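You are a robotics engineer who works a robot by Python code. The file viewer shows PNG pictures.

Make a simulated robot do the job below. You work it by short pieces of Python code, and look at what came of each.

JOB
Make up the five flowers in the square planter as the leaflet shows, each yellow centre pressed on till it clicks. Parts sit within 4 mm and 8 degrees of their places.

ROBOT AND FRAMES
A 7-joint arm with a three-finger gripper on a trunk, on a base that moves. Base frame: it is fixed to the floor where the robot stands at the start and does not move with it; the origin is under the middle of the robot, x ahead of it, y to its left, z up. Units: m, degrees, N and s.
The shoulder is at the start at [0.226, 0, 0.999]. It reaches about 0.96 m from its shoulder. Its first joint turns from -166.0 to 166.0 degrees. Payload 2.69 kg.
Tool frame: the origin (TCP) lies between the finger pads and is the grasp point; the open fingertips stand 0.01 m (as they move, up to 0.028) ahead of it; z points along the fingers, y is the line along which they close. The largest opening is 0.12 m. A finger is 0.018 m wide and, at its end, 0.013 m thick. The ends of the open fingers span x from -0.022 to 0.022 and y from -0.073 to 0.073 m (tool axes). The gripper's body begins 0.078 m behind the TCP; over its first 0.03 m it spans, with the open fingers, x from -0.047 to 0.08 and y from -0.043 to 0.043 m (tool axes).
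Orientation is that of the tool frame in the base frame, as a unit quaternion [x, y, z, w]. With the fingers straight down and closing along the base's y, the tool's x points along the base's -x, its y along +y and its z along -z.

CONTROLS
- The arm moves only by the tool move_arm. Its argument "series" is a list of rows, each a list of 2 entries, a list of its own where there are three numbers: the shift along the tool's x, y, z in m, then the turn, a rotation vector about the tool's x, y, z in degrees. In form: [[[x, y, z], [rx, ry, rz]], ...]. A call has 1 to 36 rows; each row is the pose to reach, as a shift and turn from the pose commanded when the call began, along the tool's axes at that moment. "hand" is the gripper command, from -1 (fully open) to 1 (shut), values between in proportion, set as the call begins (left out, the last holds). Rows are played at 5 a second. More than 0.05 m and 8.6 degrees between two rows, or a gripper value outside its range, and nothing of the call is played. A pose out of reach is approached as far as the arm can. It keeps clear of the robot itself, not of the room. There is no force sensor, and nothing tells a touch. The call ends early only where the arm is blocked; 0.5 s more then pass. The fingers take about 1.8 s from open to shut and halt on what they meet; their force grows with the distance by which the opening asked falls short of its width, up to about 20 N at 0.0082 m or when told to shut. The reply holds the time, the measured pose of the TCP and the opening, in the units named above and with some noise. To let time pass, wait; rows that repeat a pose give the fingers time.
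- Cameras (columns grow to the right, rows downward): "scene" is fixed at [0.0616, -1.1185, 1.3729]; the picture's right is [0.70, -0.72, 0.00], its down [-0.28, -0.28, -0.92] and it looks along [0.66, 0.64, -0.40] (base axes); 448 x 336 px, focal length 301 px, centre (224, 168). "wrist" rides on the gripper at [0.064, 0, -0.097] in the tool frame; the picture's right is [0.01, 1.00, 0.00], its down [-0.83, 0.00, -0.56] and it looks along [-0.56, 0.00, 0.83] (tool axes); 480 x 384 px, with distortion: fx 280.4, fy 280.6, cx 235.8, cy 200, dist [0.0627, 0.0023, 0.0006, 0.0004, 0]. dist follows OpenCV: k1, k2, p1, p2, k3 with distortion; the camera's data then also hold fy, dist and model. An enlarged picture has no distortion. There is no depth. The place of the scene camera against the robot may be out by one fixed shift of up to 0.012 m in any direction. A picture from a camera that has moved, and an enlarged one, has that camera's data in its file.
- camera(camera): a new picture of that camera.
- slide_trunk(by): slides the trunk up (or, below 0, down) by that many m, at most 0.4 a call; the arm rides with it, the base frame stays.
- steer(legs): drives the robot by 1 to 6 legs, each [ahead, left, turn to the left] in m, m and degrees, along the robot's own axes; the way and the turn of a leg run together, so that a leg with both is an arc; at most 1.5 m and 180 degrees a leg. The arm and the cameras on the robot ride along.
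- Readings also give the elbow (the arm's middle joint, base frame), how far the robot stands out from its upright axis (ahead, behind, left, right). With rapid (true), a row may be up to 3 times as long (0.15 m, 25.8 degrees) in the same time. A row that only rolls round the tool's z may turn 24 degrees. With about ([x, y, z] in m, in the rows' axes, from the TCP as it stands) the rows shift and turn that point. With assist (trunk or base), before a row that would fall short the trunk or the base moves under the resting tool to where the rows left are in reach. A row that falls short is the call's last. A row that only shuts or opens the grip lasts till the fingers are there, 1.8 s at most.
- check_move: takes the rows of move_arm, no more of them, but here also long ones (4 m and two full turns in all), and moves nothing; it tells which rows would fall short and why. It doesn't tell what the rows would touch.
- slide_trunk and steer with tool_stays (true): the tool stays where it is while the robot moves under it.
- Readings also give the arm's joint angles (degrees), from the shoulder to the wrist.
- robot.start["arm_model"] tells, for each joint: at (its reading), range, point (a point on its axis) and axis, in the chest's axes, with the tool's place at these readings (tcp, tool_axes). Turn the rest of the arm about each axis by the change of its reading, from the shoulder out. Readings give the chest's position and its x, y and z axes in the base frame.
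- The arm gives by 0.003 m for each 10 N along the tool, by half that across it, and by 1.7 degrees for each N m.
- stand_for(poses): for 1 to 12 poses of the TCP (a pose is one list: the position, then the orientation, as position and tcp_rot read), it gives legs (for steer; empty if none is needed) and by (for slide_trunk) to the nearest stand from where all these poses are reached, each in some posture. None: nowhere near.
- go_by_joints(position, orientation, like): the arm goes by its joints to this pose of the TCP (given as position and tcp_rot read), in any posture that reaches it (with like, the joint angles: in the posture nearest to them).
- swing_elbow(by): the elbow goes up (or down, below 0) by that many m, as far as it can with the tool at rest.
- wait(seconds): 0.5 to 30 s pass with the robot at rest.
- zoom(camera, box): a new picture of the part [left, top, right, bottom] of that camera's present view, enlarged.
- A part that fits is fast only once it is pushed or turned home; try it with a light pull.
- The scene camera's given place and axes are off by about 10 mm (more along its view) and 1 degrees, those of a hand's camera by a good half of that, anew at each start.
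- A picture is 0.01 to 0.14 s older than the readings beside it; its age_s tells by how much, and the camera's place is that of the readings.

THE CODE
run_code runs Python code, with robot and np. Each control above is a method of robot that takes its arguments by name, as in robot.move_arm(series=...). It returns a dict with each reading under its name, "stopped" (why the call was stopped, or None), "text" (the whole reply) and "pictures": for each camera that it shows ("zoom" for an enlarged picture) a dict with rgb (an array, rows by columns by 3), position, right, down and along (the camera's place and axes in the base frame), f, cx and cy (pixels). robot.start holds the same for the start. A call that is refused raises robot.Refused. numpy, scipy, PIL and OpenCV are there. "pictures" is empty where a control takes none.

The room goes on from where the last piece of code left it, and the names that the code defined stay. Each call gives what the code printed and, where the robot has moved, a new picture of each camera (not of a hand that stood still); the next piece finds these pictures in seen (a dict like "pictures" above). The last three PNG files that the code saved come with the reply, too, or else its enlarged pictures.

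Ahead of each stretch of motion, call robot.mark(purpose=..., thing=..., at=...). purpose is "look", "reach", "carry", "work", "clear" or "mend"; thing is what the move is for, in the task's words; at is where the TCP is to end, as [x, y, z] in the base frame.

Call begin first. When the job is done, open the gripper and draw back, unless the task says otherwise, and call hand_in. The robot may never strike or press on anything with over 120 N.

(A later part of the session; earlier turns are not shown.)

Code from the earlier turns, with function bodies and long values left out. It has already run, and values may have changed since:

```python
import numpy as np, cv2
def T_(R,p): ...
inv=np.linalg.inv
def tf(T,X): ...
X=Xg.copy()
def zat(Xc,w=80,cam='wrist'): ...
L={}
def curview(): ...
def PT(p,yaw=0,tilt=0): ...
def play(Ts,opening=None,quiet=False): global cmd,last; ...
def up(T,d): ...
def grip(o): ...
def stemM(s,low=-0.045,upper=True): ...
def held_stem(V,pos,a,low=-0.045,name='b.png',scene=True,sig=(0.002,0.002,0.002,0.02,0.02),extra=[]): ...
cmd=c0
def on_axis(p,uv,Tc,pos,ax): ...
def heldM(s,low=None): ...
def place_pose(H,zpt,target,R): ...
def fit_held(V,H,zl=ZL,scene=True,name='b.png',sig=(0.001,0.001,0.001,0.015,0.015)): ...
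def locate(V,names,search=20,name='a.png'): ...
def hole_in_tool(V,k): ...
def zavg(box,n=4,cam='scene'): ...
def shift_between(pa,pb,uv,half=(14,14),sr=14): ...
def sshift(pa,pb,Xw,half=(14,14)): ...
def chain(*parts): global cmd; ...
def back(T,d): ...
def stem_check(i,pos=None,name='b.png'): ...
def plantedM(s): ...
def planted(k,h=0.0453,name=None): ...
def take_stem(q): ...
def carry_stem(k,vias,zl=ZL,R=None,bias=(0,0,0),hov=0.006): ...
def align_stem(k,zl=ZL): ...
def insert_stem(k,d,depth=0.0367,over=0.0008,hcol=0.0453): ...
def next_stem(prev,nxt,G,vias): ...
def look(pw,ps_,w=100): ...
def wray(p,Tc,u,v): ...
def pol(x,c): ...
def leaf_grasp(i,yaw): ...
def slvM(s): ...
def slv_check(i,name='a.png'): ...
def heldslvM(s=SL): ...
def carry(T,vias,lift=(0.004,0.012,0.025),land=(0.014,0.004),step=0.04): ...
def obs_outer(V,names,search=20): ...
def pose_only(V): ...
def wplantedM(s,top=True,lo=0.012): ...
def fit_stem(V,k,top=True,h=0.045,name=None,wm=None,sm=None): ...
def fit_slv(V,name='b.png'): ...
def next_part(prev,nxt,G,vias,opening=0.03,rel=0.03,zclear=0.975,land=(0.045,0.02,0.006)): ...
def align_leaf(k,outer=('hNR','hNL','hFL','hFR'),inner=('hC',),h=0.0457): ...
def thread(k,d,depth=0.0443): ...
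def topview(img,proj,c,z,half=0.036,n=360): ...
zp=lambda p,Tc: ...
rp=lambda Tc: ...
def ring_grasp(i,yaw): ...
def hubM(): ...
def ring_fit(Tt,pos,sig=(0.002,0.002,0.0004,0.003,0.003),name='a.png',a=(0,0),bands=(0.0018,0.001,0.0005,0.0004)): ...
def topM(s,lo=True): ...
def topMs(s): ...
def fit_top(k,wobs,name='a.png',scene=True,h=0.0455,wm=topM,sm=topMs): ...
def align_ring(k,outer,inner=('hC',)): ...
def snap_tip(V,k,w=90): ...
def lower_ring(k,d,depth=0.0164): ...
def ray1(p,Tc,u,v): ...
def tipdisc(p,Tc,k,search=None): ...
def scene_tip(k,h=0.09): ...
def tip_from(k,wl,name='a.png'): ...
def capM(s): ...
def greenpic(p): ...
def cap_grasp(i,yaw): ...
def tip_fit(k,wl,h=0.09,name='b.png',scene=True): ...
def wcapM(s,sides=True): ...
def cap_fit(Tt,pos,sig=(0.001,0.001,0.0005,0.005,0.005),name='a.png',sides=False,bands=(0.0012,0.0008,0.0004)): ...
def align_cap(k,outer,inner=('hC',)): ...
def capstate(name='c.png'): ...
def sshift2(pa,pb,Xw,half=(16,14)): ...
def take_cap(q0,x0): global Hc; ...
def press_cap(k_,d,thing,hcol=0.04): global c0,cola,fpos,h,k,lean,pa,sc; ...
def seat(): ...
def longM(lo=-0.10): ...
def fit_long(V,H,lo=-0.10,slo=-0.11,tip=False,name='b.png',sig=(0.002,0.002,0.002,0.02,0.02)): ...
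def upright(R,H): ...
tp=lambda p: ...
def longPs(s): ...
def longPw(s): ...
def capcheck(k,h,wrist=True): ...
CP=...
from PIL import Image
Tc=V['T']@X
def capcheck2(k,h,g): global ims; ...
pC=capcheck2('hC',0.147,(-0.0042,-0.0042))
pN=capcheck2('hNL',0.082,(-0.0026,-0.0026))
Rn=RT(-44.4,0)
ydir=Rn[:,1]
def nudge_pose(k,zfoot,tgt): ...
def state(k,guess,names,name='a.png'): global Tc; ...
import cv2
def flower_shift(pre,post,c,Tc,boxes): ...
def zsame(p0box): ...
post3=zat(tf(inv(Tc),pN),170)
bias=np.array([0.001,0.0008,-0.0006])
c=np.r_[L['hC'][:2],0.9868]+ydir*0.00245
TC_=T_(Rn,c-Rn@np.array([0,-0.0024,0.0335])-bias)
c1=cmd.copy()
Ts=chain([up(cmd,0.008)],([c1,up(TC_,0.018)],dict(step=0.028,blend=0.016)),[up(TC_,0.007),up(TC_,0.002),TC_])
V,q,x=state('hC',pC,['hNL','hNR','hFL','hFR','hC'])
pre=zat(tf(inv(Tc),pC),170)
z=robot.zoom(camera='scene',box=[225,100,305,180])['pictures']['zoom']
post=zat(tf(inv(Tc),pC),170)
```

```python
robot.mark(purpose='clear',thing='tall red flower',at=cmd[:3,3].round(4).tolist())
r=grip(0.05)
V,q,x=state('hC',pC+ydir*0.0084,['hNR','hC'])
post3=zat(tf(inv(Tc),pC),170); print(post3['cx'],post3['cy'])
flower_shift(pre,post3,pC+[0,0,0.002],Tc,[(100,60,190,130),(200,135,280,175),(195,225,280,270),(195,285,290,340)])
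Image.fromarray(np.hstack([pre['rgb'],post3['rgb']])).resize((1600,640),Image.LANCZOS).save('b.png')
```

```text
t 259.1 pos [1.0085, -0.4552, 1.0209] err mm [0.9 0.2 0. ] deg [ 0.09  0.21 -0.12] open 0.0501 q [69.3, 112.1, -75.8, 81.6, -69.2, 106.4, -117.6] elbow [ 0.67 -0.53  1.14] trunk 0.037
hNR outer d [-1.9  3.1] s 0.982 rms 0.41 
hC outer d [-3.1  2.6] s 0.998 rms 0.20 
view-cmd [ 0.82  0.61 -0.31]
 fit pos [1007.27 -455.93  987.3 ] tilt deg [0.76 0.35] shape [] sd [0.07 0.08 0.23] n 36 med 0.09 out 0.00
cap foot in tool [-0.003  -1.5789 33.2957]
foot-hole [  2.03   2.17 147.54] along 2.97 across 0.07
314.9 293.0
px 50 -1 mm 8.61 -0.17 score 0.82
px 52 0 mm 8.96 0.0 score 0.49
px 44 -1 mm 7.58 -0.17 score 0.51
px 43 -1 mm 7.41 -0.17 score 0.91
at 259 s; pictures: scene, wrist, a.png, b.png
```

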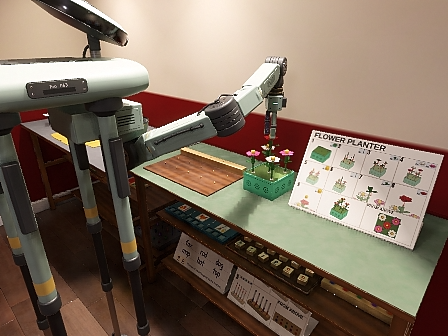

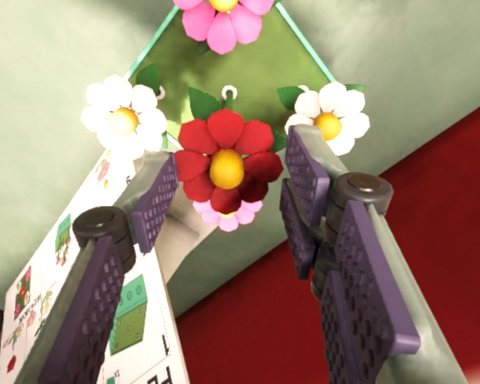

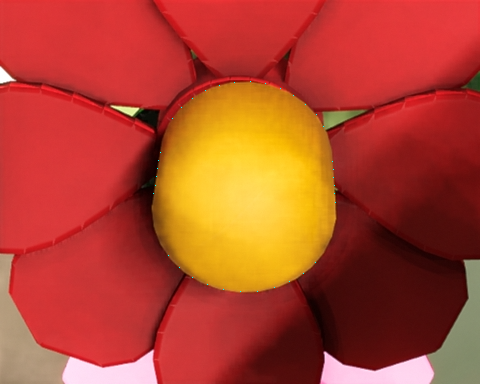

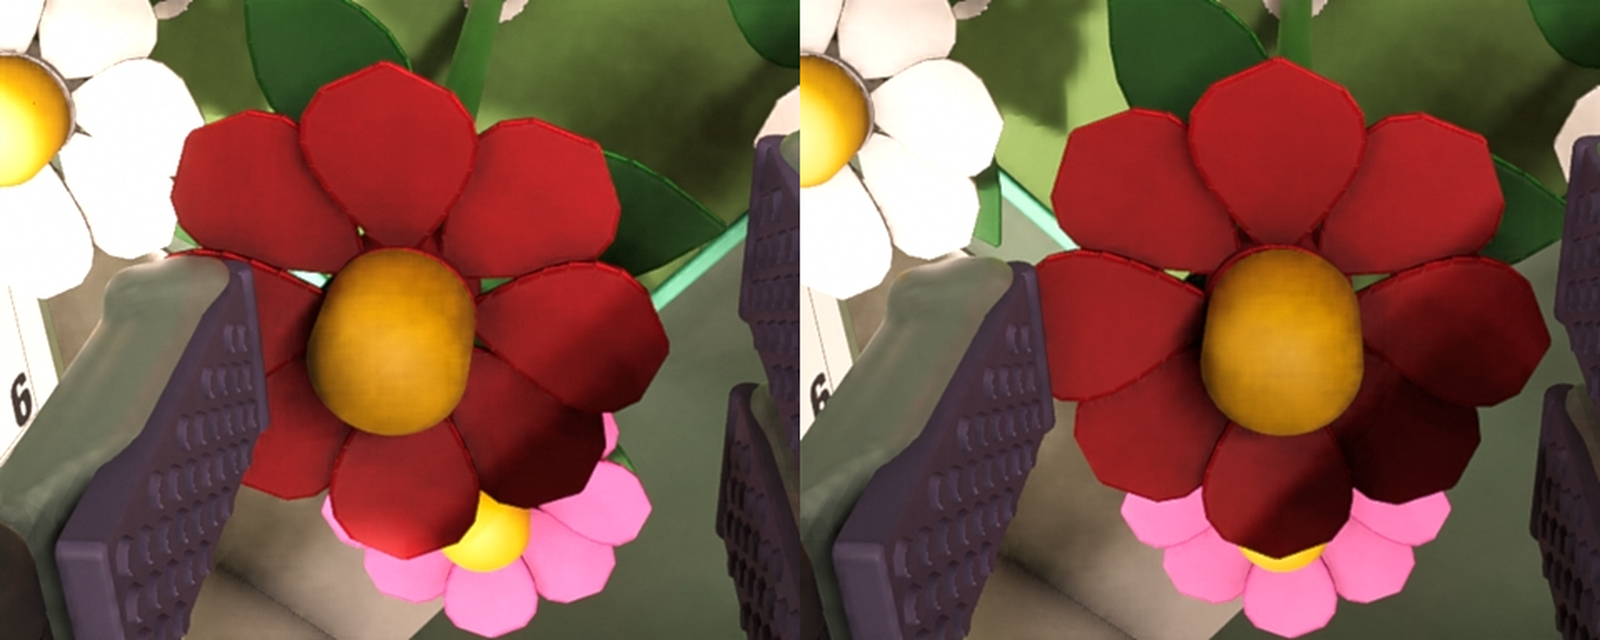

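```python
TE=PT([0.86,-0.41,1.07],-22,8)
robot.mark(purpose='clear',thing='the finished planter',at=[0.86,-0.41,1.07])
Ts=chain([up(cmd,0.008),up(cmd,0.022)],([up(cmd,np.array([-0.012,0.006,0.042])),TE],dict(step=0.035,astep=6)))
r=play(Ts,0.12)
V=curview(); obs_outer(V,['hNR','hFL','hFR']); pose_only(V); Tc=V['T']@X
ims=[]
G0={'hC':(0.147,(0.002,0.0021)),'hNL':(0.082,(-0.0016,0.0016)),'hNR':(0.082,(-0.0013,0)),'hFL':(0.082,(0.0008,0.0002))}
for k,(h,g) in G0.items(): CP[k]=capcheck2(k,h,g)
a=[np.asarray(i) for i in ims]
Image.fromarray(np.vstack([np.hstack(a[:4]),np.hstack(a[4:])])).save('a.png')
zC1=zat(tf(inv(Tc),CP['hC']),80); zN1=zat(tf(inv(Tc),CP['hNL']),80)
z=robot.zoom(camera='scene',box=[225,110,305,190])['pictures']['zoom']; Image.fromarray(z['rgb']).resize((900,int(900*z['rgb'].shape[0]/z['rgb'].shape[1])),Image.LANCZOS).save('c.png')
```

```text
t 261.2 pos [0.8613, -0.4084, 1.0694] err mm [ 1.3  1.6 -0.6] deg [-0.2  -0.02  0.02] open 0.1196 q [90.7, 110.6, -53.5, 112.3, -61.8, 108.0, -125.0] elbow [ 0.55 -0.56  1.14] trunk 0.037
hNR outer d [-3.5 -2.3] s 1.008 rms 0.29 
hFL outer d [-3.4 -3.3] s 1.021 rms 0.90 REJ
hFR outer d [-3.  -2.7] s 1.007 rms 0.19 
view-cmd [ 0.83  1.2  -0.66]
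hC centre foot - hole [  1.9   2.4 147.5] [0.7 0.5]
hNL centre foot - hole [-1.8  1.7 82.4] [-0.2  0.5]
hNR centre foot - hole [-1.3  0.1 82.3] [-0.2 -0.3]
hFL centre foot - hole [ 1.7  0.  82.3] [0.1 0. ]
at 261 s; pictures: scene, wrist, a.png, c.png
```

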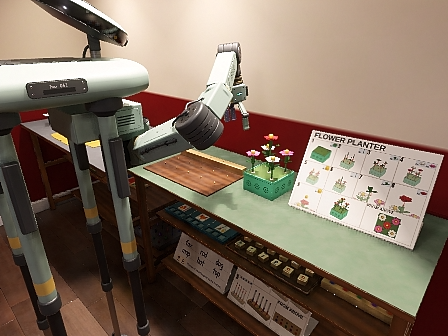

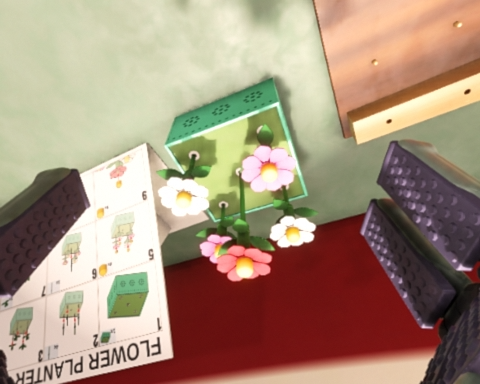

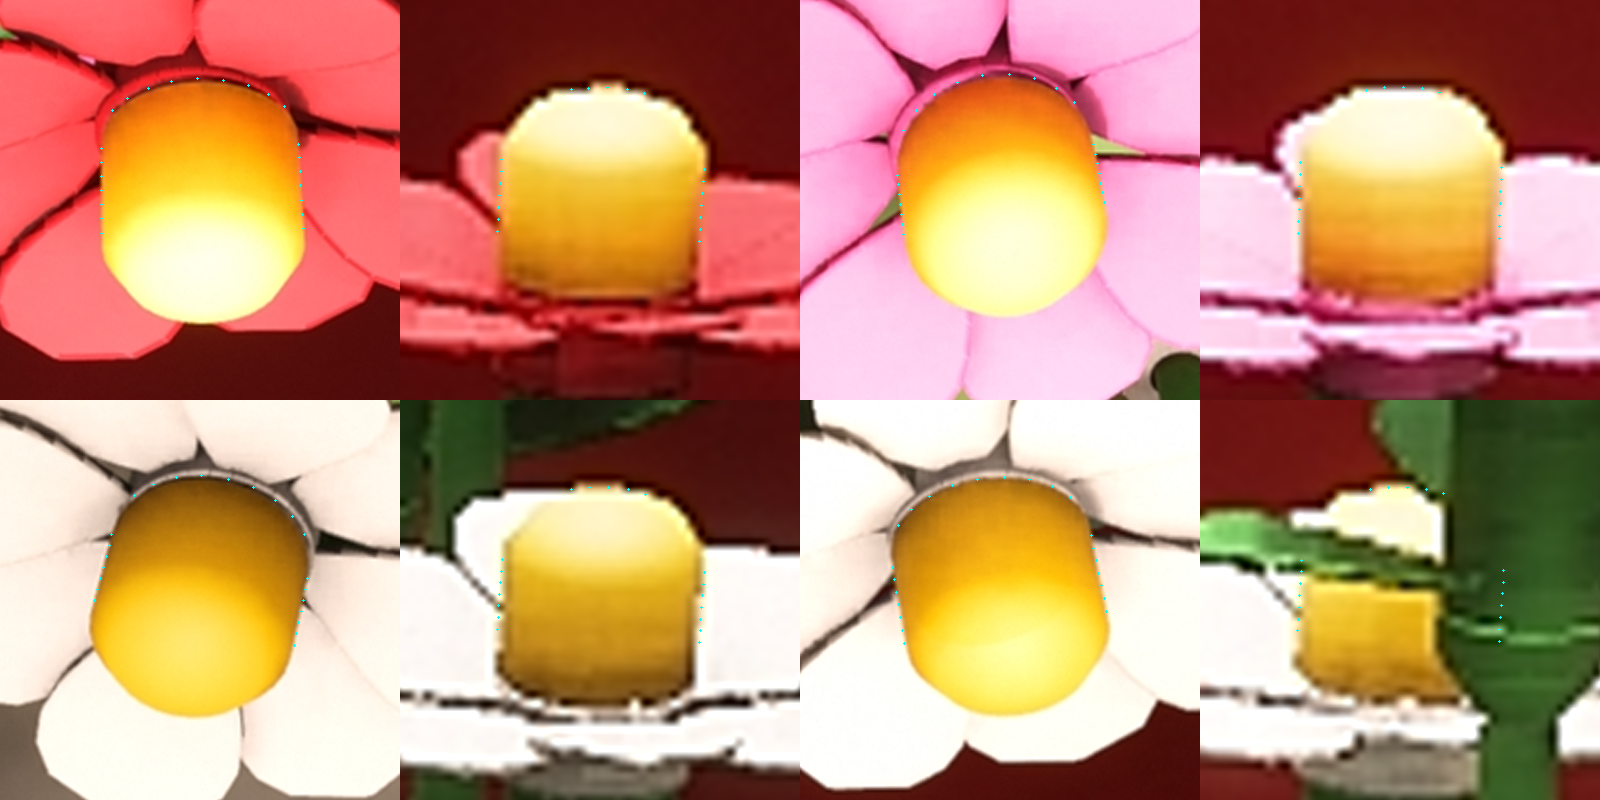

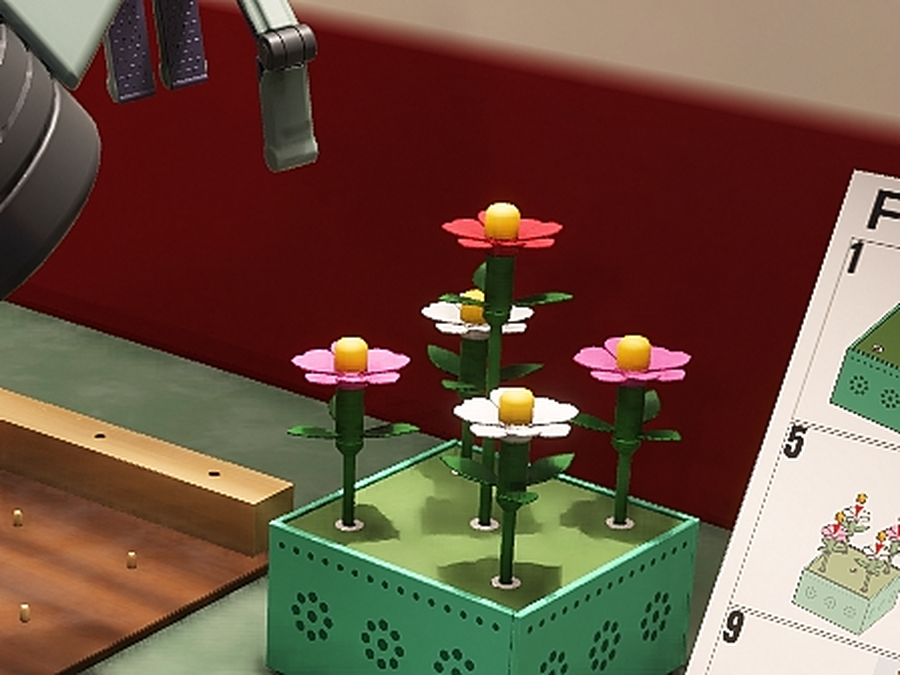

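```python
last=robot.wait(seconds=5)
V=curview(); obs_outer(V,['hNR','hFL','hFR']); pose_only(V); Tc=V['T']@X
ims=[]
G0['hFR']=(0.082,(0.0006,0.0008))
for k,(h,g) in G0.items():
    try: CP[k]=capcheck2(k,h,g)
    except Exception as e: print(k,e)
zC2=zat(tf(inv(Tc),CP['hC']),80); zN2=zat(tf(inv(Tc),CP['hNL']),80)
for a,b in [(zC1,zC2),(zN1,zN2)]:
    A=cv2.cvtColor(a['rgb'],cv2.COLOR_RGB2GRAY).astype(np.float32); B=cv2.cvtColor(b['rgb'],cv2.COLOR_RGB2GRAY).astype(np.float32)
    (dx,dy),_=cv2.phaseCorrelate(A,B,cv2.createHanningWindow(A.shape[::-1],cv2.CV_32F))
    print('shift px',round(dx-(b['cx']-a['cx']),2),round(dy-(b['cy']-a['cy']),2),'(about 8 px per mm)')
Image.fromarray(np.hstack([np.asarray(i) for i in ims[-2:]])).save('a.png')
```

```text
hNR outer d [-1.1 -0.1] s 1.007 rms 0.26 
hFL outer d [-0.8  0.1] s 1.003 rms 1.29 REJ
hFR outer d [-0.8 -0.7] s 1.005 rms 0.19 
view-cmd [ 0.96  0.79 -0.7 ]
hC centre foot - hole [  1.7   2.3 147.6] [0.6 0.4]
hNL centre foot - hole [-1.9  1.6 82.4] [-0.3  0.4]
hNR centre foot - hole [-1.4  0.1 82.3] [-0.2 -0.4]
hFL centre foot - hole [ 1.6 -0.1 82.4] [ 0.3 -0.1]
hFR centre foot - hole [-0.1  0.4 82.2] [-0.3 -0.3]
shift px 1.48 1.23 (about 8 px per mm)
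shift px 1.02 0.64 (about 8 px per mm)
at 266 s; pictures: scene, wrist, a.png
```

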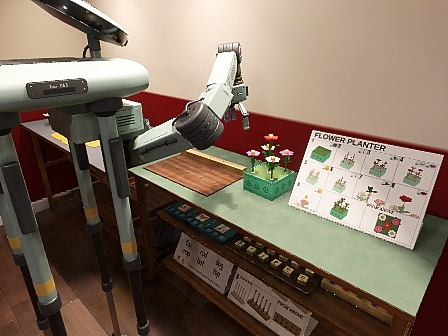

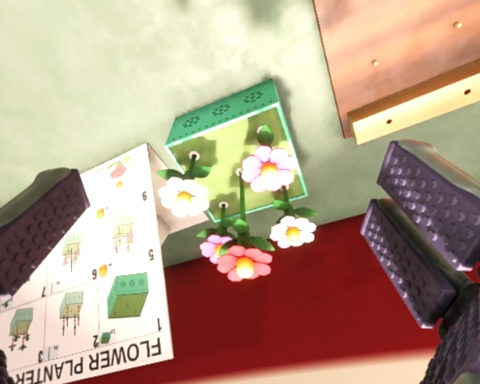

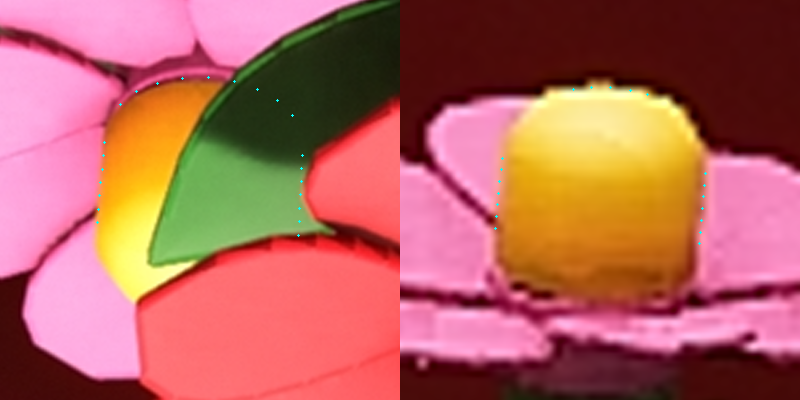

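Request:
hand_in()

```text
Handed in.
```

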